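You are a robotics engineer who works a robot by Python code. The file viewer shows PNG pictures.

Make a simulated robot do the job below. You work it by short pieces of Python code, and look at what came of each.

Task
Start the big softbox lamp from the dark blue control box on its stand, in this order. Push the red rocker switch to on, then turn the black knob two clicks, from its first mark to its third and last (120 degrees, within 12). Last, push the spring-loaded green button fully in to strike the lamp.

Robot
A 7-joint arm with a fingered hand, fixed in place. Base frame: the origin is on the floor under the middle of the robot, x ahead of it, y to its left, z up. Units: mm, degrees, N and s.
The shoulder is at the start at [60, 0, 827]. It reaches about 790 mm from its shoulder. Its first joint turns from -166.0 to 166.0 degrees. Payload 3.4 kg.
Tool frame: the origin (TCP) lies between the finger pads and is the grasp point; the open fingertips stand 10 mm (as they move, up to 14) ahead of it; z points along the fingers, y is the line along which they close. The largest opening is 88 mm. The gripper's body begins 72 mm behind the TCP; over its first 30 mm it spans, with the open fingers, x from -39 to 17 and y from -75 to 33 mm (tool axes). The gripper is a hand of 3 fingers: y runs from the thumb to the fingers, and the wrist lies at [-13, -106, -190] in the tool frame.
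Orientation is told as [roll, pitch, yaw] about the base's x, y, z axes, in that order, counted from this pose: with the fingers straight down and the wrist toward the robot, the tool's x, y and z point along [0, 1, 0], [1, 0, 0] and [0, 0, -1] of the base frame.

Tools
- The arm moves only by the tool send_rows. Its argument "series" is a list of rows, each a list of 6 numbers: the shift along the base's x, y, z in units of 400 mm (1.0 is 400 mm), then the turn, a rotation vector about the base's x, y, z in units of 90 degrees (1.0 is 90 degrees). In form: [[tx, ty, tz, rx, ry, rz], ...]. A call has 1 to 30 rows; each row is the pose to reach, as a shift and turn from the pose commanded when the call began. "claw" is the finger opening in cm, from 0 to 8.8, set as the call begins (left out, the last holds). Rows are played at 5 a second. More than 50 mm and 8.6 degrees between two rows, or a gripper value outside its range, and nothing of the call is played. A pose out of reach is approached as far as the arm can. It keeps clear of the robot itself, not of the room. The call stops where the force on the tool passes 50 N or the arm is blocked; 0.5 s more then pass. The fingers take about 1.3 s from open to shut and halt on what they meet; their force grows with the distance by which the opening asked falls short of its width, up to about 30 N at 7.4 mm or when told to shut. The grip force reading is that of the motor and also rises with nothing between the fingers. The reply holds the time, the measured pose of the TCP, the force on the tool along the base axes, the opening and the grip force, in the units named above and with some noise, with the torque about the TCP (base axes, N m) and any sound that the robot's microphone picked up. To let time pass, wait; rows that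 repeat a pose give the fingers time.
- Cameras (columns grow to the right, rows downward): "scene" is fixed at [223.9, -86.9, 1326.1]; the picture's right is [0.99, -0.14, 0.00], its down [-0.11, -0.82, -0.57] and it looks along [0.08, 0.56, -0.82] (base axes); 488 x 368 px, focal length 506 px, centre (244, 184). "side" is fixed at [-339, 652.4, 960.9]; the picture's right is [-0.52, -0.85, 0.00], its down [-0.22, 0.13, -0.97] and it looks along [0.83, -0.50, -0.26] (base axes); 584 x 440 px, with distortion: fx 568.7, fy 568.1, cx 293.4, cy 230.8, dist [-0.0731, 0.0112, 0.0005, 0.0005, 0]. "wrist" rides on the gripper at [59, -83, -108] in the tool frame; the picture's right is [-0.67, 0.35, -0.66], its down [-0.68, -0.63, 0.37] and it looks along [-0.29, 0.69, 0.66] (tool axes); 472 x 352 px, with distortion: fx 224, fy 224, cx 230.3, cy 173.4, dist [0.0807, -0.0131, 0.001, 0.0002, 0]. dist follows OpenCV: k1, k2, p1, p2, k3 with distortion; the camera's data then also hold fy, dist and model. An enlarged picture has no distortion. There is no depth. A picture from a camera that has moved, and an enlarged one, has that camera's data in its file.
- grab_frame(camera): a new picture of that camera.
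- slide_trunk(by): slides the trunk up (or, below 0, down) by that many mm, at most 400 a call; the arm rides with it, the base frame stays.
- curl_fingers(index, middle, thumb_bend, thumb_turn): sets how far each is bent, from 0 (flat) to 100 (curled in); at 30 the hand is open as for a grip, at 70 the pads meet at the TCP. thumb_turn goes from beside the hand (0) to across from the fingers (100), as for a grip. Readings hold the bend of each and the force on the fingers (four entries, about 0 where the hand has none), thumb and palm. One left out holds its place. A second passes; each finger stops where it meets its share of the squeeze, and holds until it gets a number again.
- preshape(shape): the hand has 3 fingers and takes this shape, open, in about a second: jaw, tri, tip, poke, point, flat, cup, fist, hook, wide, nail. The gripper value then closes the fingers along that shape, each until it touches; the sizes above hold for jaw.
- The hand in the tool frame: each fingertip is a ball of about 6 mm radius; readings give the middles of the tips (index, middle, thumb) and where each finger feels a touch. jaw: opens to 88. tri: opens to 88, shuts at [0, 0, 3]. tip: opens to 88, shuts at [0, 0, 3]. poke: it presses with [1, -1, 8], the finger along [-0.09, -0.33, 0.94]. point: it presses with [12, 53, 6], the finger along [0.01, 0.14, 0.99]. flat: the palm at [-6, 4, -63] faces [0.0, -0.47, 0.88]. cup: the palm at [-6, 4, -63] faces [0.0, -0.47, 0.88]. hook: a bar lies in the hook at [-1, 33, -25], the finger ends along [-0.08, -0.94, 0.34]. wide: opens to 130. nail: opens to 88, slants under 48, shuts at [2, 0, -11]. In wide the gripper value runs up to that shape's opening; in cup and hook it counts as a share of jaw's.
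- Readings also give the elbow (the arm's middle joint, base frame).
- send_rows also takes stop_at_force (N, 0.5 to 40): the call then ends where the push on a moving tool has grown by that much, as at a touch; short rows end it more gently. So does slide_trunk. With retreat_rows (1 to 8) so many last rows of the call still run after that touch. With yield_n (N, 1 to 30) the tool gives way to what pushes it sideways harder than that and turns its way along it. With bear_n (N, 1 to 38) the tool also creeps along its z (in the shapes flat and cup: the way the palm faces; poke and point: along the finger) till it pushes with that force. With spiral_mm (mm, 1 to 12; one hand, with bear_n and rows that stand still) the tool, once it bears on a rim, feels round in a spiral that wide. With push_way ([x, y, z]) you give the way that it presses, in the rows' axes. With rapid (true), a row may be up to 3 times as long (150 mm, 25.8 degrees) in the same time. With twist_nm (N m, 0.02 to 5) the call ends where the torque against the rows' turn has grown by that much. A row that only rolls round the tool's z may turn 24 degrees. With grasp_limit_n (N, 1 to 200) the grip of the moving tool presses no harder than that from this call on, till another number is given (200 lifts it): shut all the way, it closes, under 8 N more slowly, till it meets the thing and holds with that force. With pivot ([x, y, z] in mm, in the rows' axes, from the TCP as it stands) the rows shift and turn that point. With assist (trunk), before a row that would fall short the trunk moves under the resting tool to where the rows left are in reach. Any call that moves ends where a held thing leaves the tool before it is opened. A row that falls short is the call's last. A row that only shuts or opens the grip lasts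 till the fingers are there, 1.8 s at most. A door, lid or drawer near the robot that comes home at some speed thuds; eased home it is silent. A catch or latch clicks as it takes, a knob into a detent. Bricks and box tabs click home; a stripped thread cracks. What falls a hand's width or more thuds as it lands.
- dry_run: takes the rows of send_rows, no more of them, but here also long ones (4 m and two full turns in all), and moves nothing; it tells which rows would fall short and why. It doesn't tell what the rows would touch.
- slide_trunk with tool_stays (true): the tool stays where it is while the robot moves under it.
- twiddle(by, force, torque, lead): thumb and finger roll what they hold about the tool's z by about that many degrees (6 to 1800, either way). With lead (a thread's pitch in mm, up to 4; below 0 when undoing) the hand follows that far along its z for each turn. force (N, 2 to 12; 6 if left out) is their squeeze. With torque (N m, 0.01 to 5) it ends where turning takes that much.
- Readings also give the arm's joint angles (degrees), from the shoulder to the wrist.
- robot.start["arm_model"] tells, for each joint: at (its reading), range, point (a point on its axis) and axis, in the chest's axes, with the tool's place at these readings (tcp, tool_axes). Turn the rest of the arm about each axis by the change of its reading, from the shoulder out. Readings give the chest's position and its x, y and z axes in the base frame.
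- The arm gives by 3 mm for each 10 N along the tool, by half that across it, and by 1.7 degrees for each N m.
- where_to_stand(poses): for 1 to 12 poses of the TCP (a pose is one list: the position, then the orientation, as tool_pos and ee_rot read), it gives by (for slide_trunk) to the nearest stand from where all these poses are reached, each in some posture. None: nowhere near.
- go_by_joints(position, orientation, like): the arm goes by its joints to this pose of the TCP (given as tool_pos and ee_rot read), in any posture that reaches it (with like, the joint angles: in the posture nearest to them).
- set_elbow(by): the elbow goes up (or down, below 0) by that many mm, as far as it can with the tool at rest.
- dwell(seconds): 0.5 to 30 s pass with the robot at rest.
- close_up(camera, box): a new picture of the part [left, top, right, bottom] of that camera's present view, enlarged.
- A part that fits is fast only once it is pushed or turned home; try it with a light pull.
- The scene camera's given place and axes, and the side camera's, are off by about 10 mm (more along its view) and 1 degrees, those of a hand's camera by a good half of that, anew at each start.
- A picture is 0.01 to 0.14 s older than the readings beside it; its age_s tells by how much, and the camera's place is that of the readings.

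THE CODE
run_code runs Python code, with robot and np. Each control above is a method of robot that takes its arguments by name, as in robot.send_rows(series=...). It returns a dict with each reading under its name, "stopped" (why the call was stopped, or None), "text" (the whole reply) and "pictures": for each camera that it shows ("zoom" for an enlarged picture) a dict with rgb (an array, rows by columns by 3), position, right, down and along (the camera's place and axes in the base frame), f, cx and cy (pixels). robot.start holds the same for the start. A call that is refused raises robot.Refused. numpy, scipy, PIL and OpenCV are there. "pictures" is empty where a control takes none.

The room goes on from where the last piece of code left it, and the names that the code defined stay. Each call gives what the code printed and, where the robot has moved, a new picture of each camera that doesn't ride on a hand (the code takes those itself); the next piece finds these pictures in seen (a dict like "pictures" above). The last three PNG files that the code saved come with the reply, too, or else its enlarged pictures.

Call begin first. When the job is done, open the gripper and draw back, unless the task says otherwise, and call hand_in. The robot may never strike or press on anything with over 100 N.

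Request:
begin()

```text
The code runs in /workdir/runs/start0.
time_s: 0.0
tool_pos: [109.1, 389.3, 756.2]
ee_rot: [-0.1, -0.1, 0.1]
ft_force: [-0.8, 0.5, 0.1]
wrist_torque: [-0.02, 0.01, 0.01]
gripper_width: 87.6
gripper_force: 0.0
shape: jaw
bend: [30.0, 30.0, 30.0, 97.0]
finger forces: [0.0, 0.0, 0.0, 0.0, 0.0, 0.1]
fingertips: [[4.9, 48.2, 1.9], [-8.5, 49.7, 2.9], [-0.4, -50.0, 0.9]]
joint angles: [-89.4, 13.5, 10.2, 106.6, -41.0, 72.4, 116.6]
elbow: [54.8, 95.2, 1070.7]
trunk travel left (down, up): [-300.0, 290.0]
chest position: [-0.2, 1.3, 826.8]
chest axes: [[1.0, 0.0004, 0.001], [-0.0004, 1.0, -0.0012], [-0.001, 0.0012, 1.0]]
at 0 s; pictures: scene, side
```

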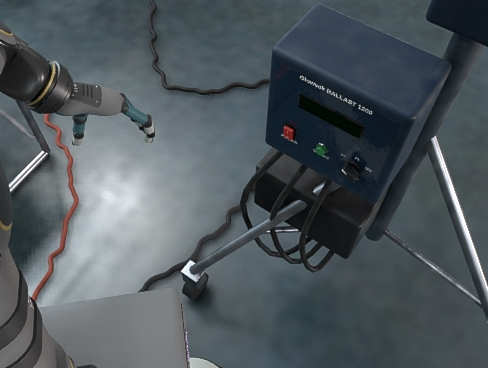

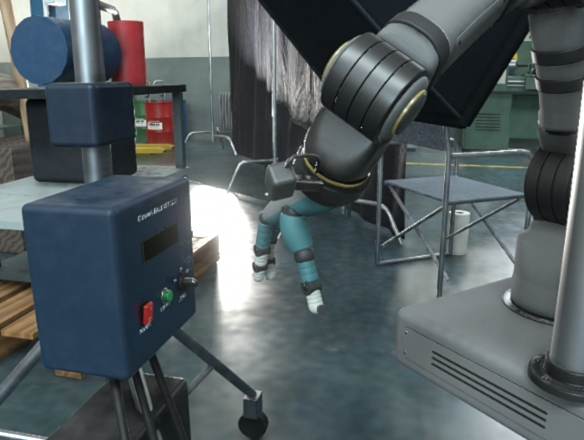

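```python
from PIL import Image
import cv2, json
print(robot.start.keys())
print(robot.start['arm_model'])
for k,v in robot.start['pictures'].items():
    print(k,{a:b for a,b in v.items() if a!='rgb'})
a=robot.close_up(camera='scene',box=[265,100,385,190])
b=robot.close_up(camera='side',box=[115,250,215,340])
w=robot.grab_frame(camera='wrist')
for r in (a,b,w):
    print(r['text'])
    for k,v in r['pictures'].items():
        print(k,v['rgb'].shape,{a:b for a,b in v.items() if a!='rgb'})
Image.fromarray(a['pictures']['zoom']['rgb']).save('a.png')
Image.fromarray(b['pictures']['zoom']['rgb']).save('b.png')
Image.fromarray(w['pictures']['wrist']['rgb']).save('w.png')
```

```text
dict_keys(['stopped', 'text', 'time_s', 'tool_pos', 'ee_rot', 'ft_force', 'wrist_torque', 'gripper_width', 'gripper_force', 'shape', 'bend', 'finger forces', 'fingertips', 'joint angles', 'elbow', 'trunk travel left (down, up)', 'chest position', 'chest axes', 'pictures', 'arm_model'])
{'at': [-89.4, 13.51, 10.19, 106.63, -41.02, 72.42, 116.64], 'range': [[-164.0, 164.0], [-84.0, 118.0], [-147.0, 147.0], [2.0, 147.0], [-164.0, 164.0], [-115.0, 115.0], [-172.0, 172.0]], 'point': [[60.6, -0.8, -153.2], [60.8, -1.0, 0.3], [61.1, 17.2, 76.3], [56.0, 92.4, 245.7], [38.4, 194.1, 225.9], [4.4, 374.2, 120.9], [46.4, 374.3, 64.9]], 'axis': [[-0.001, 0.0012, -1.0], [-0.9999, 0.0105, 0.001], [0.0034, 0.2324, 0.9726], [-0.9859, -0.1617, 0.0421], [-0.161, 0.8525, -0.4974], [-0.7146, -0.4483, -0.537], [0.6003, 0.0011, -0.7998]], 'slides': [False, False, False, False, False, False, False], 'tcp': [110.0, 387.1, -69.1], 'tool_axes': [[-0.0006, 1.0, 0.0009], [1.0, 0.0006, -0.0019], [-0.0019, 0.0009, -1.0]]}
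scene {'position': array([ 223.9,  -86.9, 1326.1]), 'right': array([ 0.9902, -0.1393,  0.    ]), 'down': array([-0.1147, -0.8154, -0.5674]), 'along': array([ 0.0791,  0.5618, -0.8235]), 'f': 505.5, 'cx': 244.0, 'cy': 184.0, 'age_s': 0.093}
wrist {'position': array([ 24. , 447.6, 864.3]), 'right': array([ 0.3484, -0.6673,  0.6583]), 'down': array([-0.6291, -0.6871, -0.3635]), 'along': array([ 0.6949, -0.2874, -0.6592]), 'f': 224.0, 'cx': 230.3, 'cy': 173.4, 'fy': 224.0, 'dist': array([ 0.0807, -0.0131,  0.001 ,  0.0002,  0.    ]), 'model': 'radial', 'age_s': 0.073}
side {'position': array([-339. ,  652.4,  960.9]), 'right': array([-0.5189, -0.8549,  0.    ]), 'down': array([-0.2208,  0.134 , -0.9661]), 'along': array([ 0.8258, -0.5013, -0.2583]), 'f': 568.7, 'cx': 293.4, 'cy': 230.8, 'fy': 568.1, 'dist': array([-0.0731,  0.0112,  0.0005,  0.0005,  0.    ]), 'model': 'radial', 'age_s': 0.09}
4.07 times; it has an f, cx and cy of its own
zoom (368, 488, 3) {'position': array([ 223.9,  -86.9, 1326.1]), 'right': array([ 0.9902, -0.1393,  0.    ]), 'down': array([-0.1147, -0.8154, -0.5674]), 'along': array([ 0.0791,  0.5618, -0.8235]), 'f': 2055.8, 'cx': -85.4, 'cy': 342.6, 'age_s': 0.093}
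4.86 times; it has an f, cx and cy of its own
zoom (443, 584, 3) {'position': array([-339. ,  652.4,  960.9]), 'right': array([-0.5189, -0.8549,  0.    ]), 'down': array([-0.2208,  0.134 , -0.9661]), 'along': array([ 0.8258, -0.5013, -0.2583]), 'f': 2762.1, 'cx': 920.4, 'cy': -93.5, 'age_s': 0.09}
taken
wrist (352, 472, 3) {'position': array([ 24. , 447.6, 864.3]), 'right': array([ 0.3484, -0.6673,  0.6583]), 'down': array([-0.6291, -0.6871, -0.3635]), 'along': array([ 0.6949, -0.2874, -0.6592]), 'f': 224.0, 'cx': 230.3, 'cy': 173.4, 'fy': 224.0, 'dist': array([ 0.0807, -0.0131,  0.001 ,  0.0002,  0.    ]), 'model': 'radial', 'age_s': 0.073}
at 0 s; pictures: a.png, b.png, w.png
```

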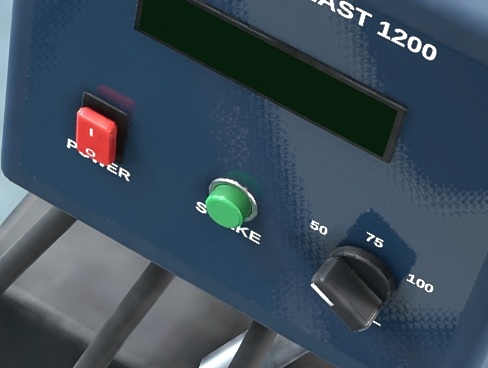

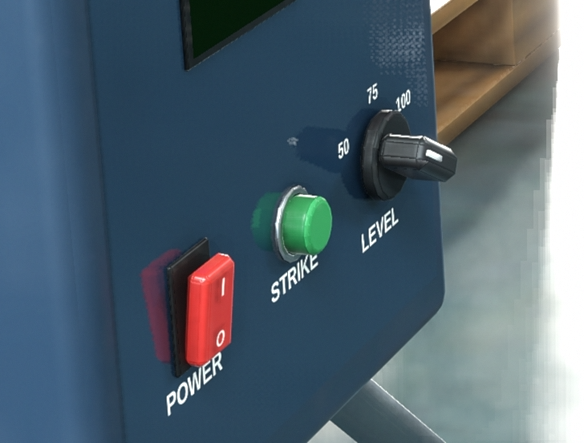

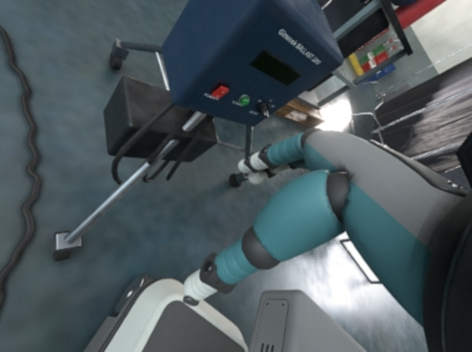

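```python
def ray(p,u,v):
    if 'dist' in p and p.get('dist') is not None:
        K=np.array([[p['f'],0,p['cx']],[0,p.get('fy',p['f']),p['cy']],[0,0,1]])
        x,y=cv2.undistortPoints(np.array([[[u,v]]],float),K,np.array(p['dist']))[0,0]
    else:
        x=(u-p['cx'])/p['f'];y=(v-p['cy'])/p.get('fy',p['f'])
    d=np.array(p['along'])+x*np.array(p['right'])+y*np.array(p['down'])
    return np.array(p['position'],float),d/np.linalg.norm(d)
def tri(*obs):
    A=np.zeros((3,3));bb=np.zeros(3);rs=[]
    for p,u,v in obs:
        o,d=ray(p,u,v);M=np.eye(3)-np.outer(d,d);A+=M;bb+=M@o;rs.append((o,M))
    X=np.linalg.solve(A,bb)
    return X,[round(float(np.linalg.norm(M@(X-o))),1) for o,M in rs]
def proj(p,X):
    d=np.array(X)-p['position'];x=d@p['right']/(d@p['along']);y=d@p['down']/(d@p['along'])
    if 'dist' in p:
        k1,k2,p1,p2,k3=p['dist'];r2=x*x+y*y;s=1+k1*r2+k2*r2*r2
        x,y=x*s+2*p1*x*y+p2*(r2+2*x*x),y*s+p1*(r2+2*y*y)+2*p2*x*y
    return np.array([p['cx']+p['f']*x,p['cy']+p.get('fy',p['f'])*y])
A=a['pictures']['zoom'];B=b['pictures']['zoom']
np.set_printoptions(precision=2,suppress=True)
pts={'I':((91,132),(223,287)),'O':((91,152),(220,338)),'btn':((224,211),(318,225)),'50':((319,228),(343,148)),'75':((374,240),(372,94)),'100':((420,284),(403,99)),'dispBL':((135,29),(186,69)),'ptr':((322,294),(434,156)),'POWER':((98,161),(195,386))}
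for k,(p,q) in pts.items(): print(k,*tri((A,*p),(B,*q)))
W=w['pictures']['wrist']
for k in ('I','btn','75'):
    X,_=tri((A,*pts[k][0]),(B,*pts[k][1]));print(k,proj(W,X))
a2=robot.close_up(camera='scene',box=[250,0,488,200])
b2=robot.close_up(camera='side',box=[0,160,260,390])
w2=robot.close_up(camera='wrist',box=[190,10,330,130])
Image.fromarray(a2['pictures']['zoom']['rgb']).save('a.png')
Image.fromarray(b2['pictures']['zoom']['rgb']).save('b.png')
Image.fromarray(w2['pictures']['zoom']['rgb']).save('w.png')
```

```text
I [371.87 452.33 665.71] [6.3, 6.3]
O [373.17 453.95 650.42] [6.4, 6.4]
btn [419.42 408.77 658.99] [6.3, 6.3]
50 [452.62 388.   668.93] [5.8, 5.8]
75 [469.04 371.81 679.03] [5.7, 5.7]
100 [485.12 355.42 669.42] [5.4, 5.4]
dispBL [385.98 453.59 725.12] [5.6, 5.6]
ptr [447.67 360.3  662.52] [5.9, 5.9]
POWER [378.5  460.52 635.48] [6.6, 6.6]
I [222.56  81.9 ]
btn [245.62  94.29]
75 [272.15  93.13]
at 0 s; pictures: a.png, b.png, w.png
```

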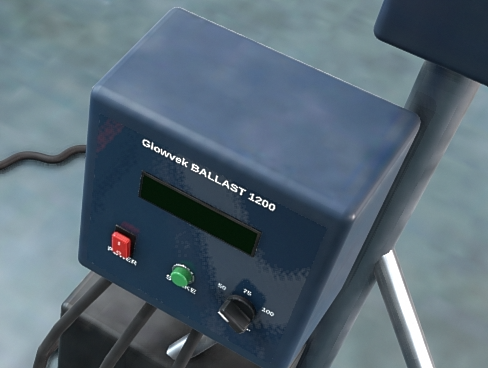

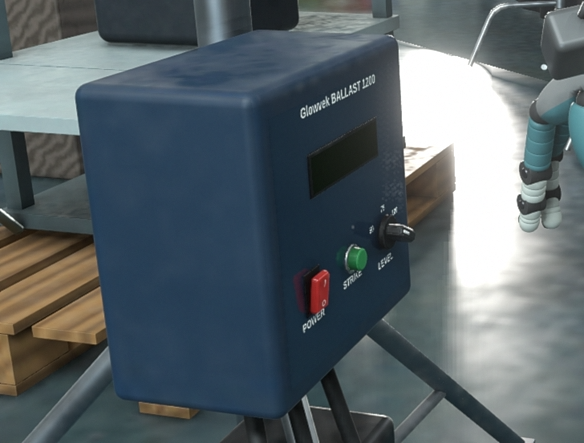

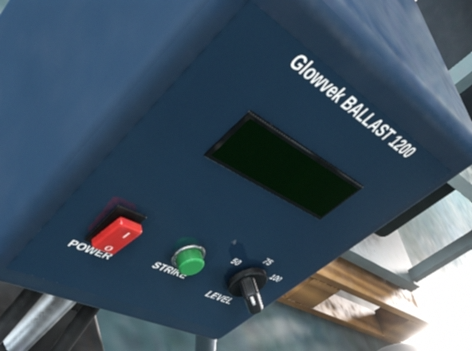

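```python
from scipy.spatial.transform import Rotation as Rot
from scipy.optimize import least_squares
R0=np.array([[0,1,0],[1,0,0],[0,0,-1]],float).T
def e2R(e): return Rot.from_euler('xyz',e,degrees=True).as_matrix()@R0
def R2e(R): return Rot.from_matrix(R@R0.T).as_euler('xyz',degrees=True)
n=np.array([0.702,0.712,0]);n/=np.linalg.norm(n);up=np.array([0,0,1.]);rt=np.cross(n,up)
def Rface(phi,n_=None):
    nn=n if n_ is None else n_
    r_=np.cross(nn,up);r_/=np.linalg.norm(r_);u_=np.cross(r_,nn)
    y=np.cos(np.radians(phi))*u_+np.sin(np.radians(phi))*r_
    return np.array([np.cross(y,nn),y,nn]).T
AM=robot.start['arm_model']
def fk(q,chest=np.array([-0.2,1.3,826.8])):
    Rr=np.eye(3);t=np.zeros(3);P=[]
    for i in range(7):
        ax=np.array(AM['axis'][i]);ax/=np.linalg.norm(ax);p=np.array(AM['point'][i])
        P.append(Rr@p+t+chest)
        Ri=Rot.from_rotvec(ax*np.radians(q[i]-AM['at'][i])).as_matrix()
        t=Rr@(p-Ri@p)+t;Rr=Rr@Ri
    return Rr@np.array(AM['tcp'])+t+chest,Rr@np.array(AM['tool_axes']).T,np.array(P)
print(fk(AM['at']))
lo=np.array(AM['range'])[:,0];hi=np.array(AM['range'])[:,1]
def ik(p,R,q0,chest=np.array([-0.2,1.3,826.8]),wq=0.02):
    q0=np.clip(q0,lo+1,hi-1)
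    def f(q):
        pp,RR,_=fk(q,chest)
        return np.r_[pp-p,Rot.from_matrix(RR@R.T).as_rotvec()*300,wq*(q-q0)]
    s=least_squares(f,q0,bounds=(lo,hi));return s.x,np.linalg.norm(s.fun[:6])
knob=np.array([458,361,660.])
for phi in range(-180,180,30):
    R=Rface(phi)
    q,e=ik(knob,R,np.array(AM['at']))
    print(phi,R2e(R),q,round(e,1),fk(q)[2][3], robot.where_to_stand(poses=[list(knob)+list(R2e(R))])['text'])
```

```text
(array([109.8, 388.4, 757.7]), array([[-0.,  1., -0.],
       [ 1.,  0.,  0.],
       [ 0., -0., -1.]]), array([[  60.4,    0.5,  673.6],
       [  60.6,    0.3,  827.1],
       [  60.9,   18.5,  903.1],
       [  55.8,   93.7, 1072.5],
       [  38.2,  195.4, 1052.7],
       [   4.2,  375.5,  947.7],
       [  46.2,  375.6,  891.7]]))
solution.py:74: UserWarning: Gimbal lock detected. Setting third angle to zero since it is not possible to uniquely determine all angles.
-180 [134.59  90.     0.  ] [-32.89  33.98  10.4  118.91   1.09 -25.27 172.  ] 0.0 [ 203.1    99.4  1024.14] by: 0.0
-150 [-90.    60.   135.41] [-58.14  39.39 -26.61 116.77 132.03  47.23  72.75] 0.0 [ 173.55  152.4  1008.94] by: 0.0
-120 [-90.    30.   135.41] [  33.72   89.04   71.57  111.77 -164.      0.33  -46.84] 0.0 [ 295.21 -117.34  820.22] by: 0.0
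-90 [-90.    -0.   135.41] [ -85.58  105.15  -72.58  105.38 -164.    106.25  167.33] 0.0 [112.32 245.76 749.37] by: 0.0
-60 [-90.   -30.   135.41] [ -75.21   92.25  -53.49   98.79 -164.    112.7   172.  ] 8.9 [153.42 244.06 796.67] by: 0.0
-30 [-90.   -60.   135.41] [ -64.22   83.15  -28.52   93.27 -164.    115.    172.  ] 45.2 [189.34 229.17 828.39] by: 0.0
0 [ 45.41 -90.     0.  ] [ -52.29   76.23   -1.18   92.38 -164.    115.    172.  ] 86.4 [220.87 206.3  855.86] by: 0.0
30 [ 90.   -60.   -44.59] [ -35.15   71.01   29.49   97.34 -164.    111.62  172.  ] 122.6 [260.19 161.29 883.58] by: 0.0
60 [ 90.   -30.   -44.59] [ -11.18   74.87   61.74  105.88 -164.    103.94  172.  ] 143.2 [305.49  79.32 879.24] by: 0.0
90 [ 90.    -0.   -44.59] [-82.82  62.78 -26.04 106.83  64.73 -63.85  88.78] 0.0 [106.33 242.01 919.03] by: 0.0
120 [ 90.    30.   -44.59] [-85.76  52.9  -31.07 113.09  58.5  -42.44 112.9 ] 0.0 [ 95.08 223.6  960.96] by: 0.0
150 [ 90.    60.   -44.59] [-75.7   41.29 -26.47 117.54  32.22 -29.25 146.68] 0.0 [ 123.74  185.13 1002.64] by: 0.0
at 0 s; pictures: scene, side
```

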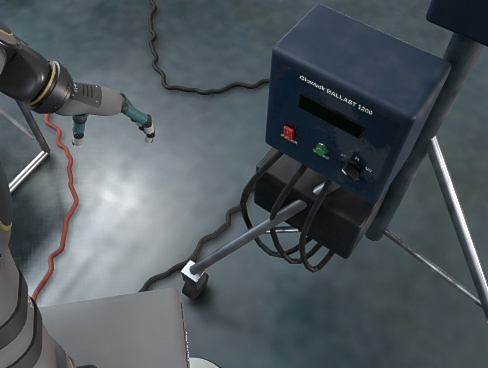

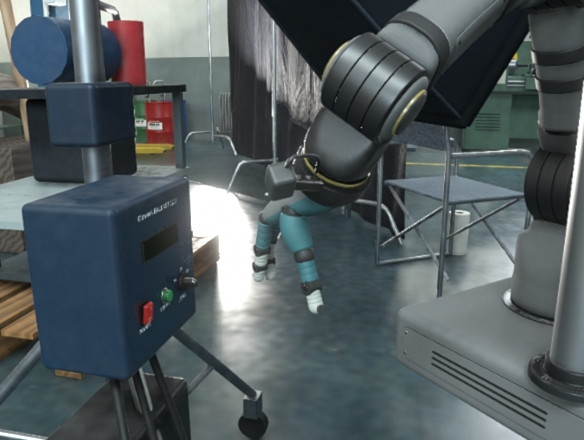

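```python
import warnings;warnings.filterwarnings('ignore')
rng=np.random.default_rng(0)
def ikc(p,R,q0,chest=np.array([-0.2,1.3,826.8])):
    q0=np.clip(q0,lo+1,hi-1);mid=(lo+hi)/2;hw=(hi-lo)/2
    def f(q):
        pp,RR,_=fk(q,chest)
        return np.r_[pp-p,Rot.from_matrix(RR@R.T).as_rotvec()*300,0.01*(q-q0),1.0*((q-mid)/hw)**3]
    s=least_squares(f,q0,bounds=(lo,hi),max_nfev=60);return s.x,np.linalg.norm(s.fun[:6])
for dz in (0,-120):
  ch=np.array([-0.2,1.3,826.8+dz])
  for q0,ph in (([-82.82,62.78,-26.04,106.83,64.73,-63.85,88.78],90),([-60,60,-26.04,106.83,-110,63.85,-90],90)):
    print('dz',dz)
    q=np.array(q0,float)
    for phi in (90,60,30,15,90,120,150,165):
        q,e=ikc(knob,Rface(phi),q,ch);print(phi,q.round(0),round(e,1),fk(q,ch)[2][3].round(0),fk(q,ch)[2][5].round(0))
```

```text
dz 0
90 [-82.  63. -26. 107.  65. -64.  89.] 0.0 [108. 242. 920.] [249. 300. 647.]
60 [-87.  77. -33. 100.  68. -76.  73.] 0.0 [ 94. 259. 857.] [264. 286. 596.]
30 [-88.  90. -41.  95.  67. -87.  58.] 0.0 [ 92. 260. 799.] [295. 255. 562.]
15 [-87.  96. -44.  94.  64. -91.  51.] 0.0 [ 96. 256. 778.] [314. 237. 554.]
90 [-83.  63. -26. 107.  65. -64.  89.] 0.0 [107. 242. 919.] [249. 300. 647.]
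120 [-73.  48. -17. 113.  56. -50. 106.] 0.0 [134. 204. 976.] [255. 295. 702.]
150 [-50.  38.   2. 118.  39. -38. 125.] 0.0 [ 181.  142. 1013.] [279. 271. 745.]
165 [-26.  37.  23. 119.  30. -34. 130.] 0.0 [ 220.   91. 1015.] [296. 254. 759.]
dz 0
90 [ -84.   63.  -27.  107. -115.   63.  -91.] 0.0 [104. 243. 918.] [249. 300. 647.]
60 [ -91.   80.  -37.  100. -108.   72. -105.] 0.0 [ 77. 262. 846.] [264. 286. 596.]
30 [ -92.   94.  -45.   96. -108.   82. -120.] 0.0 [ 75. 259. 784.] [295. 255. 562.]
15 [ -91.  100.  -48.   94. -110.   87. -128.] 0.0 [ 80. 254. 761.] [314. 237. 554.]
90 [ -92.   68.  -35.  107. -110.   56.  -88.] 0.0 [ 73. 252. 901.] [249. 300. 647.]
120 [ -86.   53.  -31.  113. -121.   42.  -67.] 0.0 [ 95. 224. 961.] [255. 295. 702.]
150 [ -62.   38.  -12.  118. -143.   34.  -46.] 0.0 [ 155.  162. 1011.] [279. 271. 745.]
165 [ -35.   36.   13.  119. -153.   31.  -42.] 0.0 [ 203.  108. 1019.] [297. 254. 759.]
dz -120
90 [-86.  39. -31. 117.  61. -59.  76.] 0.0 [ 92. 185. 891.] [249. 300. 647.]
60 [-91.  54. -39. 115.  58. -72.  67.] 0.0 [ 79. 226. 841.] [264. 286. 596.]
30 [-95.  70. -50. 113.  56. -81.  59.] 0.0 [ 65. 254. 774.] [295. 255. 562.]
15 [-96.  79. -56. 112.  55. -84.  56.] 0.0 [ 61. 261. 737.] [314. 237. 554.]
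90 [-94.  42. -39. 117.  64. -55.  79.] 0.0 [ 70. 196. 882.] [249. 300. 647.]
120 [-86.  28. -32. 119.  65. -39.  89.] 0.0 [ 89. 148. 923.] [255. 295. 702.]
150 [-74.  18. -25. 119.  61. -20. 105.] 0.0 [106. 103. 944.] [279. 271. 745.]
165 [-54.  15.  -7. 119.  50. -12. 121.] 0.0 [123.  78. 950.] [296. 254. 759.]
dz -120
90 [ -85.   38.  -29.  117. -119.   60. -104.] 0.0 [ 95. 183. 892.] [249. 300. 647.]
60 [ -96.   57.  -45.  115. -119.   68. -110.] 0.0 [ 60. 234. 827.] [264. 286. 596.]
30 [-101.   78.  -57.  113. -118.   74. -116.] 0.0 [ 39. 260. 741.] [295. 255. 562.]
15 [-101.   88.  -62.  112. -118.   77. -120.] 0.0 [ 39. 262. 701.] [314. 237. 554.]
90 [-104.   50.  -51.  117. -112.   46.  -96.] 0.0 [ 36. 213. 858.] [249. 300. 647.]
120 [ -98.   33.  -46.  119. -114.   33.  -86.] 0.0 [ 63. 165. 912.] [255. 295. 702.]
150 [ -82.   20.  -33.  119. -121.   18.  -71.] 0.0 [ 96. 111. 942.] [279. 271. 746.]
165 [ -56.   15.  -10.  119. -131.   11.  -58.] 0.0 [121.  80. 950.] [297. 254. 759.]
at 0 s; pictures: none, as the robot has not moved
```

```python
cur={'p':np.array(robot.start['tool_pos'],float),'R':e2R(robot.start['ee_rot'])}
cur['p']=np.array([109.1,389.3,756.2]);cur['R']=e2R([0,0,0])
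def mkrows(p,R,step=25,ang=6,frm=None,hold=0):
    p0,Rs=(cur['p'],cur['R']) if frm is None else frm
    d=np.array(p)-p0;rv=Rot.from_matrix(R@Rs.T).as_rotvec(degrees=True)
    N=int(max(1,np.ceil(np.linalg.norm(d)/step),np.ceil(np.linalg.norm(rv)/ang)))
    rows=[list(d*k/N/400)+list(rv*k/N/90) for k in range(1,N+1)]
    return rows+[rows[-1]]*hold
btn=np.array([419.4,408.8,659])
for phi in (60,90,120):
    P=btn-140*n;R=Rface(phi)
    rows=mkrows(P,R)
    print(phi,len(rows),robot.dry_run(series=rows)['text'])
    q=np.array(AM['at'])
    for r in rows[::3]+[rows[-1]]:
        pp=cur['p']+np.array(r[:3])*400;RR=Rot.from_rotvec(np.array(r[3:])*90,degrees=True).as_matrix()@cur['R']
        q,e=ikc(pp,RR,q);print(q.round(0),round(e,1),fk(q)[2][3].round(0),fk(q)[2][5].round(0))
```

```text
60 16 would fall short: row 8, 9, 10, 11, 12, 13, 14, 15, 16 (row 8: joint 6, 7 at its end (1 is at the shoulder); short by 7.0 mm and 3.0 degrees; another posture of the arm reaches the last pose; with assist the robot looks for a place from which the rows are in reach)
fingertips at the last pose, as now bent (base frame): [[351.0, 281.0, 689.0], [357.0, 276.0, 677.0], [291.0, 339.0, 635.0]]
[-89.  12.  10. 112. -47.  69. 124.] 0.0 [  56.   86. 1075.] [  5. 358. 932.]
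[-90.   9.   9. 128. -66.  62. 151.] 0.0 [  56.   73. 1079.] [ 14. 310. 879.]
[-164.   38.  -70.  137.  -61.   36.  172.] 3.1 [ -92.   77. 1027.] [ 28. 275. 816.]
[-164.   82.  -71.  137.  -26.   13.  172.] 24.6 [-180.  103.  851.] [ 65. 267. 746.]
[-164.  110.  -64.  132.    4.   13.  172.] 33.5 [-162.   96.  725.] [102. 258. 682.]
[-164.  118.  -63.  129.   18.   20.  172.] 71.9 [-145.   91.  692.] [118. 259. 668.]
[-164.  118.  -63.  129.   18.   20.  172.] 71.9 [-145.   91.  692.] [118. 259. 668.]
90 17 would fall short: row 7, 8, 9, 10, 11, 12, 13, 14, 15, 16, 17 (row 7: joint 7 at its end (1 is at the shoulder); short by 14.0 mm and 5.0 degrees; another posture of the arm reaches the last pose; with assist the robot looks for a place from which the rows are in reach)
fingertips at the last pose, as now bent (base frame): [[358.0, 275.0, 665.0], [359.0, 275.0, 651.0], [286.0, 344.0, 660.0]]
[-89.  11.  10. 112. -45.  68. 124.] 0.0 [  56.   85. 1076.] [  8. 360. 935.]
[-88.   7.   9. 126. -60.  60. 151.] 0.0 [  57.   66. 1081.] [ 23. 313. 893.]
[-164.   27.  -73.  137.  -57.   37.  172.] 0.5 [ -54.   67. 1054.] [ 37. 278. 842.]
[-164.   66.  -75.  139.  -24.   12.  172.] 12.7 [-163.   99.  924.] [ 63. 264. 784.]
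[-164.   91.  -68.  139.    9.    8.  172.] 8.7 [-181.  103.  812.] [ 82. 248. 727.]
[-164.  113.  -62.  132.   39.   15.  172.] 14.0 [-156.   94.  712.] [112. 250. 674.]
[-164.  118.  -62.  131.   47.   18.  172.] 20.9 [-145.   91.  691.] [122. 251. 666.]
120 19 would fall short: row 8, 9, 10, 11, 12, 13, 14, 15, 16, 17, 18, 19 (row 8: joint 1, 7 at its end (1 is at the shoulder); short by 6.0 mm and 3.0 degrees; another posture of the arm reaches the last pose; with assist the robot looks for a place from which the rows are in reach)
fingertips at the last pose, as now bent (base frame): [[355.0, 278.0, 640.0], [351.0, 283.0, 627.0], [291.0, 339.0, 685.0]]
[-89.  11.  10. 111. -43.  68. 124.] 0.0 [  57.   85. 1076.] [ 11. 362. 938.]
[-87.   6.   8. 124. -53.  58. 147.] 0.0 [  59.   62. 1082.] [ 33. 320. 909.]
[-147.    8.  -57.  134.  -61.   45.  172.] 0.1 [  29.   55. 1082.] [ 50. 286. 873.]
[-164.   44.  -80.  140.  -30.   16.  172.] 7.2 [-109.   84. 1010.] [ 71. 265. 829.]
[-163.   66.  -76.  144.   23.    5.  149.] 0.0 [-159.  103.  927.] [ 82. 244. 787.]
[-157.   77.  -68.  142.   64.   -1.  135.] 0.0 [-164.  129.  872.] [ 98. 238. 743.]
[-136.   64.  -52.  136.   84.  -27.  125.] 0.0 [-96. 188. 922.] [118. 243. 701.]
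[-121.   51.  -40.  136.   78.  -43.  121.] 0.0 [-35. 199. 970.] [118. 243. 701.]
at 0 s; pictures: scene, side
```

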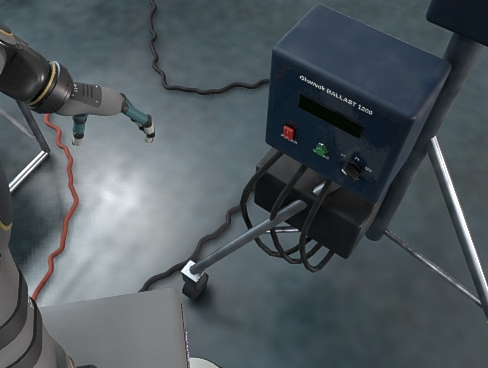

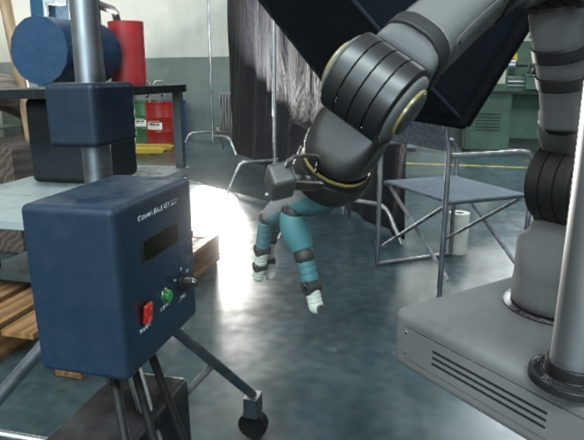

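```python
panel0=np.array([469,371.8,679.])
def boxdist(X):
    d=X-panel0;u=d@rt;v=d@n;z=X[2]
    du=max(-185-u,0,u-50);dv=max(-30-v,0,v-150);dz=max(600-z,0,z-840)
    return np.sqrt(du*du+dv*dv+dz*dz)
handpts=np.array([[5,62,9],[0,-57,9],[59,-83,-108],[80,-100,-108],[20,60,-60],[-24,-57,-60],[0,0,0]])
def simjoint(q0,q1):
    for s in np.linspace(0,1,11):
        q=q0+(q1-q0)*s;p,R,P=fk(q)
        H=handpts@R.T+p
        print(round(s,1),p.round(0),'elb',P[3].round(0),'wr',P[5].round(0),'clear',round(min(boxdist(h) for h in H)))
for P,phi in ((np.array([270,300,680.]),90),(btn-140*n,90),(btn-140*n,110)):
    q,e=ikc(P,Rface(phi),np.array([-82,63,-26,107,65,-64,89.]));print(P,phi,q.round(0),e)
    simjoint(np.array(AM['at']),q)
```

```text
[270. 300. 680.] 90 [-105.   48.  -13.  135.   87.  -81.   93.] 0.005550112129517347
0.0 [110. 388. 758.] elb [  56.   94. 1072.] wr [  4. 376. 948.] clear 163
0.1 [ 57. 400. 700.] elb [  54.  109. 1066.] wr [  8. 376. 911.] clear 196
0.2 [ 10. 415. 661.] elb [  52.  123. 1059.] wr [ 12. 372. 874.] clear 229
0.3 [-18. 436. 637.] elb [  49.  137. 1051.] wr [ 16. 364. 840.] clear 251
0.4 [-21. 459. 621.] elb [  46.  150. 1042.] wr [ 21. 354. 807.] clear 253
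0.5 [  3. 478. 609.] elb [  42.  162. 1033.] wr [ 26. 340. 776.] clear 233
0.6 [ 52. 482. 600.] elb [  37.  174. 1023.] wr [ 31. 324. 748.] clear 196
0.7 [116. 466. 599.] elb [  32.  185. 1012.] wr [ 38. 305. 723.] clear 157
0.8 [183. 426. 609.] elb [  26.  195. 1000.] wr [ 45. 284. 701.] clear 105
0.9 [238. 367. 636.] elb [ 20. 204. 988.] wr [ 53. 262. 682.] clear 114
1.0 [270. 300. 680.] elb [ 13. 212. 975.] wr [ 61. 239. 667.] clear 152
[321.11 309.11 659.  ] 90 [-99.  55. -17. 129.  79. -76.  95.] 0.003709312158081117
0.0 [110. 388. 758.] elb [  56.   94. 1072.] wr [  4. 376. 948.] clear 163
0.1 [ 67. 401. 698.] elb [  56.  111. 1065.] wr [ 15. 379. 909.] clear 186
0.2 [ 30. 418. 656.] elb [  55.  129. 1056.] wr [ 25. 378. 870.] clear 210
0.3 [ 11. 440. 627.] elb [  54.  145. 1046.] wr [ 35. 373. 833.] clear 223
0.4 [ 15. 464. 607.] elb [  52.  161. 1035.] wr [ 46. 364. 798.] clear 218
0.5 [ 45. 482. 591.] elb [  50.  175. 1023.] wr [ 56. 351. 765.] clear 193
0.6 [ 97. 486. 580.] elb [  48.  189. 1010.] wr [ 67. 335. 734.] clear 154
0.7 [163. 470. 578.] elb [ 45. 201. 995.] wr [ 78. 316. 707.] clear 120
0.8 [231. 431. 589.] elb [ 42. 213. 981.] wr [ 89. 295. 683.] clear 77
0.9 [287. 374. 616.] elb [ 39. 223. 965.] wr [101. 273. 663.] clear 75
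1.0 [321. 309. 659.] elb [ 35. 232. 949.] wr [112. 248. 646.] clear 109
[321.11 309.11 659.  ] 110 [-92.  45. -13. 134.  73. -69. 107.] 0.00557836488953446
0.0 [110. 388. 758.] elb [  56.   94. 1072.] wr [  4. 376. 948.] clear 163
0.1 [ 71. 399. 704.] elb [  57.  107. 1067.] wr [ 16. 376. 913.] clear 183
0.2 [ 39. 414. 666.] elb [  58.  120. 1061.] wr [ 28. 373. 880.] clear 204
0.3 [ 20. 434. 642.] elb [  59.  133. 1054.] wr [ 40. 367. 848.] clear 216
0.4 [ 23. 456. 625.] elb [  59.  145. 1046.] wr [ 52. 357. 817.] clear 213
0.5 [ 49. 474. 614.] elb [  60.  157. 1038.] wr [ 63. 345. 789.] clear 194
0.6 [ 96. 480. 606.] elb [  60.  168. 1029.] wr [ 75. 329. 762.] clear 161
0.7 [157. 467. 604.] elb [  61.  179. 1020.] wr [ 85. 312. 738.] clear 125
0.8 [222. 432. 609.] elb [  61.  189. 1010.] wr [ 95. 292. 717.] clear 82
0.9 [281. 377. 627.] elb [  61.  198. 1000.] wr [105. 270. 699.] clear 81
1.0 [321. 309. 659.] elb [ 62. 207. 989.] wr [114. 247. 683.] clear 109
at 0 s; pictures: none, as the robot has not moved
```

```python
def show(r,keys=('time_s','stopped','tool_pos','ee_rot','ft_force','wrist_torque','gripper_width','gripper_force','finger forces','fingertips','joint angles')):
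    print(r['text'])
P=np.array([270,300,680.]);R=Rface(90)
r=robot.go_by_joints(position=list(P),orientation=list(R2e(R)),like=[-105,48,-13,135,87,-81,93])
show(r)
cur['p']=P;cur['R']=R
w=robot.grab_frame(camera='wrist')
Image.fromarray(w['pictures']['wrist']['rgb']).resize((944,704),Image.LANCZOS).save('w.png')
```

```text
time_s: 3.7
tool_pos: [269.1, 300.0, 679.0]
ee_rot: [90.1, -0.1, -44.5]
ft_force: [-0.1, 0.0, -0.4]
wrist_torque: [0.0, 0.01, -0.03]
gripper_width: 87.7
gripper_force: 0.1
shape: jaw
bend: [30.0, 30.0, 30.0, 97.0]
finger forces: [0.0, 0.1, 0.0, 0.0, 0.0, 0.1]
fingertips: [[4.9, 48.2, 1.9], [-8.5, 49.7, 2.9], [-0.4, -50.0, 0.9]]
joint angles: [-103.8, 48.4, -12.0, 134.6, 86.9, -81.2, 92.9]
elbow: [12.4, 212.7, 977.4]
trunk travel left (down, up): [-300.0, 290.0]
chest position: [-0.2, 1.3, 827.0]
chest axes: [[1.0, 0.0, 0.0009], [0.0, 1.0, -0.0012], [-0.0009, 0.0012, 1.0]]
at 4 s; pictures: scene, side, w.png
```

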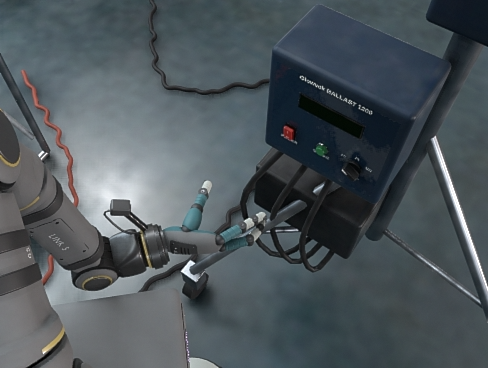

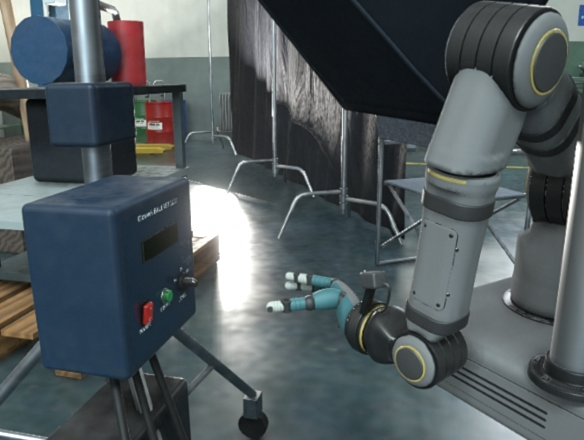

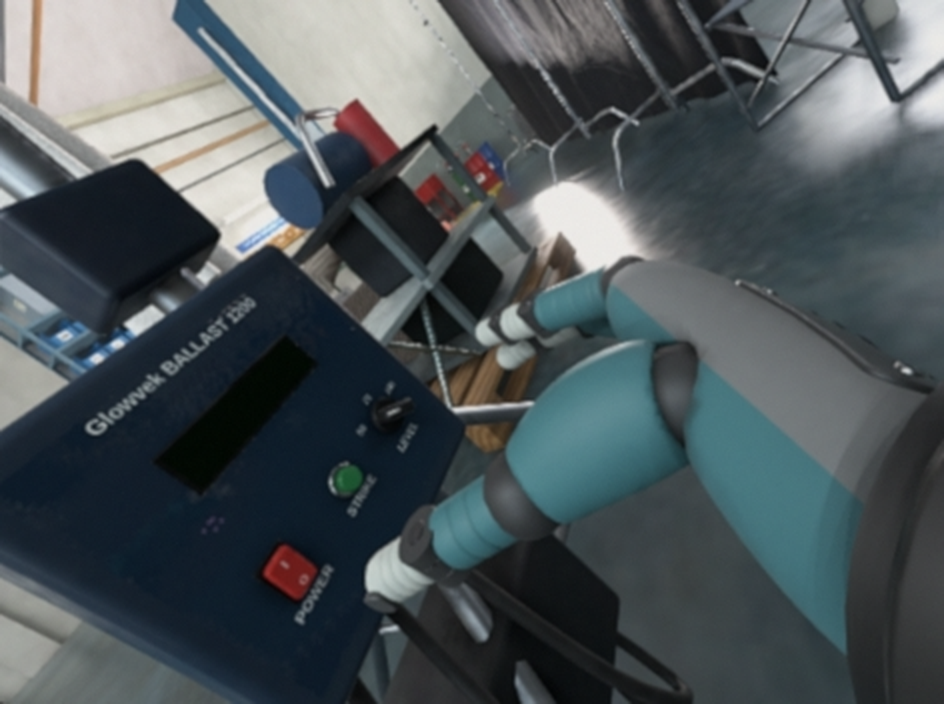

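```python
def go(p,R=None,step=25,ang=6,hold=1,quiet=False,**kw):
    R=cur['R'] if R is None else R
    rows=mkrows(p,R,step,ang,hold=hold)
    r=robot.send_rows(series=rows,**kw)
    if r['stopped'] is None:
        cur['p']=np.array(p,float);cur['R']=R
    else:
        cur['p']=np.array(r['tool_pos'],float);cur['R']=e2R(r['ee_rot'])
    if not quiet: print(r['text'])
    else: print(r['stopped'],r['tool_pos'],r['ee_rot'],r['ft_force'],r['joint angles'])
    return r
def zoomat(cam,X,half,pic=None):
    p=pic if pic is not None else robot.grab_frame(camera=cam)['pictures'][cam]
    u,v=proj(p,X);H,W_=p['rgb'].shape[:2];hh=half*H/W_
    l=int(np.clip(u-half,0,W_-2*half));t=int(np.clip(v-hh,0,H-2*hh))
    return robot.close_up(camera=cam,box=[l,t,int(l+2*half),int(t+2*hh)])['pictures']['zoom']
def sv(p,name,s=1):
    im=Image.fromarray(p['rgb'])
    if s!=1: im=im.resize((int(im.width*s),int(im.height*s)),Image.LANCZOS)
    im.save(name)
views=[]
z=zoomat('wrist',btn,65);views.append(z);sv(z,'v0.png',2)
r=robot.preshape(shape='poke');print(r['text'])
rock=np.array([371.9,452.3,665.7])
r=go(rock-75*n+10*rt,Rface(90))
z=robot.grab_frame(camera='wrist')['pictures']['wrist'];sv(z,'w.png',2)
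z=zoomat('wrist',btn-15*rt,85);views.append(z);sv(z,'v1.png',2)
```

```text
time_s: 5.3
tool_pos: [269.0, 300.3, 678.9]
ee_rot: [90.1, 0.0, -44.5]
ft_force: [0.3, -0.2, 0.2]
wrist_torque: [0.02, -0.03, 0.0]
gripper_width: 0.2
gripper_force: 0.1
shape: poke
bend: [67.0, 89.0, 100.0, 92.0]
finger forces: [0.1, 0.0, 0.0, 0.0, 0.0, 0.1]
fingertips: [[0.5, 5.1, 4.8], [-8.6, -3.5, -34.8], [9.2, 1.0, -32.4]]
joint angles: [-103.8, 48.4, -12.0, 134.6, 86.9, -81.2, 92.9]
elbow: [12.4, 212.7, 977.4]
trunk travel left (down, up): [-300.0, 290.0]
chest position: [-0.2, 1.3, 827.0]
chest axes: [[1.0, 0.0, 0.0009], [0.0, 1.0, -0.0012], [-0.0009, 0.0012, 1.0]]
time_s: 7.6
tool_pos: [327.9, 390.6, 667.0]
ee_rot: [90.1, 0.0, -44.5]
ft_force: [-0.5, 0.0, -1.1]
wrist_torque: [-0.01, -0.02, 0.0]
gripper_width: 0.2
gripper_force: 0.1
shape: poke
bend: [71.0, 92.0, 100.0, 100.0]
finger forces: [0.0, 0.1, 0.1, 0.0, 0.0, 0.1]
fingertips: [[1.8, -0.6, 1.3], [-8.5, -2.7, -39.1], [3.9, -3.5, -35.1]]
joint angles: [-95.7, 56.5, -15.8, 112.5, 80.9, -74.9, 80.7]
elbow: [46.4, 235.9, 942.6]
joints allow a turn about the tool's z of: [90.0, -120.0]
trunk travel left (down, up): [-300.0, 290.0]
chest position: [-0.1, 1.4, 827.0]
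chest axes: [[1.0, 0.0, 0.0008], [0.0, 1.0, -0.0014], [-0.0008, 0.0014, 1.0]]
at 8 s; pictures: scene, side, v0.png, w.png, v1.png
```

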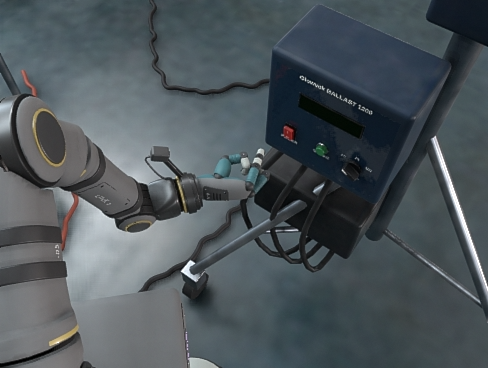

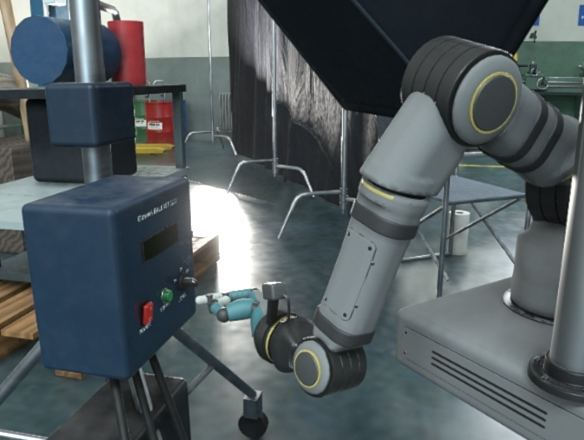

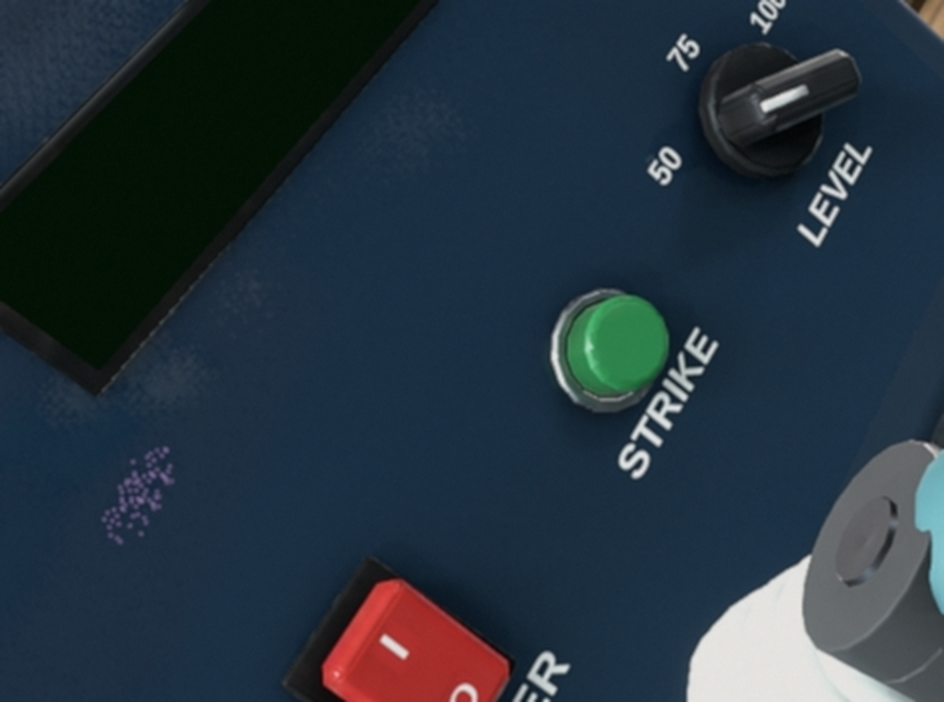

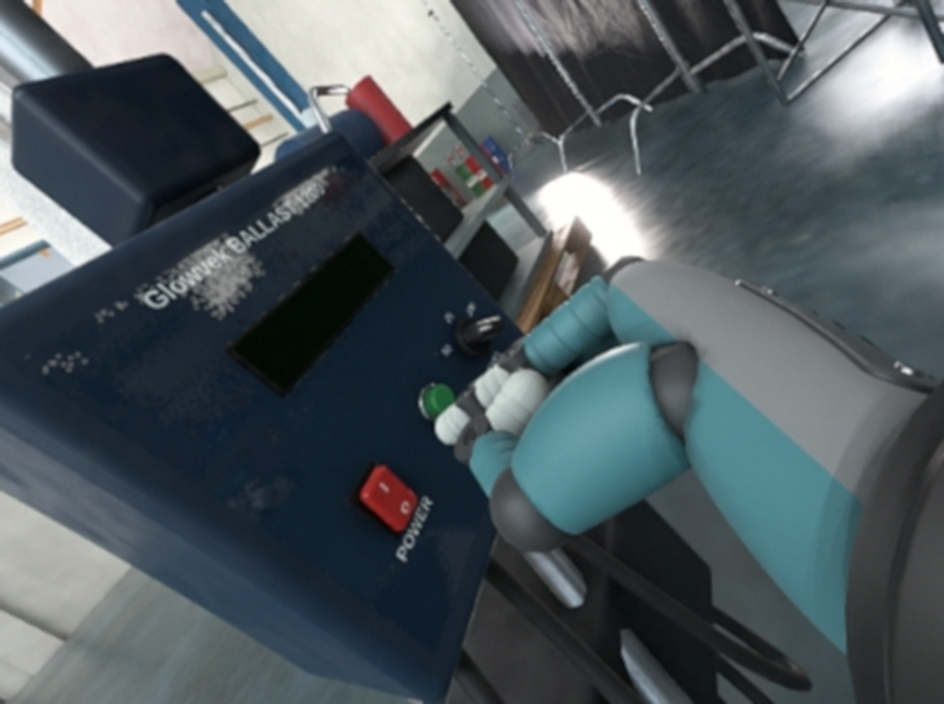

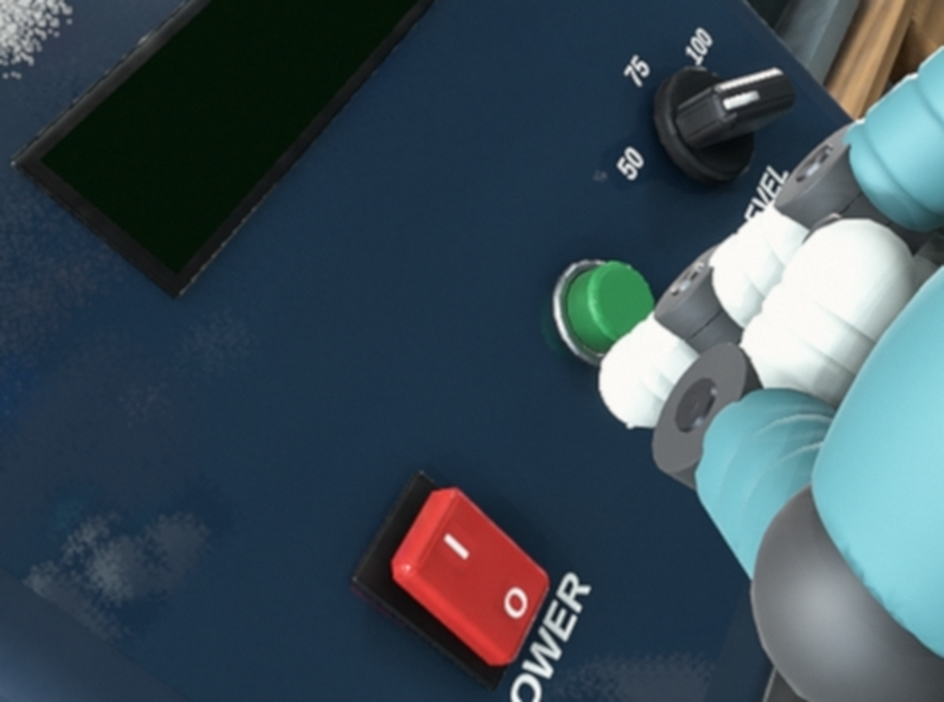

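```python
poses=[(np.array([269.1,300.0,679.0]),e2R([90.1,-0.1,-44.5])),(np.array(r['tool_pos']),e2R(r['ee_rot']))]
tipw=lambda r,i=0: np.array(r['tool_pos'])+e2R(r['ee_rot'])@np.array(r['fingertips'][i])
fixed=[]
def fixedshots(r,tag,X=None):
    X=tipw(r) if X is None else X
    za=zoomat('scene',X+20*n,48,seen['scene']);zb=zoomat('side',X+20*n,56,seen['side'])
    fixed.append((tipw(r),za,zb))
    im=Image.new('RGB',(488+584,443));im.paste(Image.fromarray(za['rgb']),(0,0));im.paste(Image.fromarray(zb['rgb']),(488,0));im.save(tag)
    print(proj(za,tipw(r)),proj(zb,tipw(r)))
fixedshots(r,'f1.png')
r=go(btn-85*n-30*up+10*rt,Rface(140),quiet=True)
z=zoomat('wrist',btn,95);views.append(z);sv(z,'v2.png',2);poses.append((np.array(r['tool_pos']),e2R(r['ee_rot'])))
r=go(btn-85*n-25*up+30*rt,Rface(40),quiet=True)
z=zoomat('wrist',btn,95);views.append(z);sv(z,'v3.png',2);poses.append((np.array(r['tool_pos']),e2R(r['ee_rot'])))
```

```text
[211.99 228.64] [370.66 232.95]
None [367.9, 341.4, 629.5] [90.1, 50.0, -44.5] [-0.1, -0.7, 0.0] [-78.5, 41.8, -12.8, 128.9, 51.5, -49.7, 130.9]
None [380.7, 326.2, 633.4] [90.3, -49.8, -45.0] [0.3, 1.1, -1.1] [-94.7, 85.9, -29.1, 107.6, 75.4, -92.9, 67.3]
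at 14 s; pictures: scene, side, f1.png, v2.png, v3.png
```

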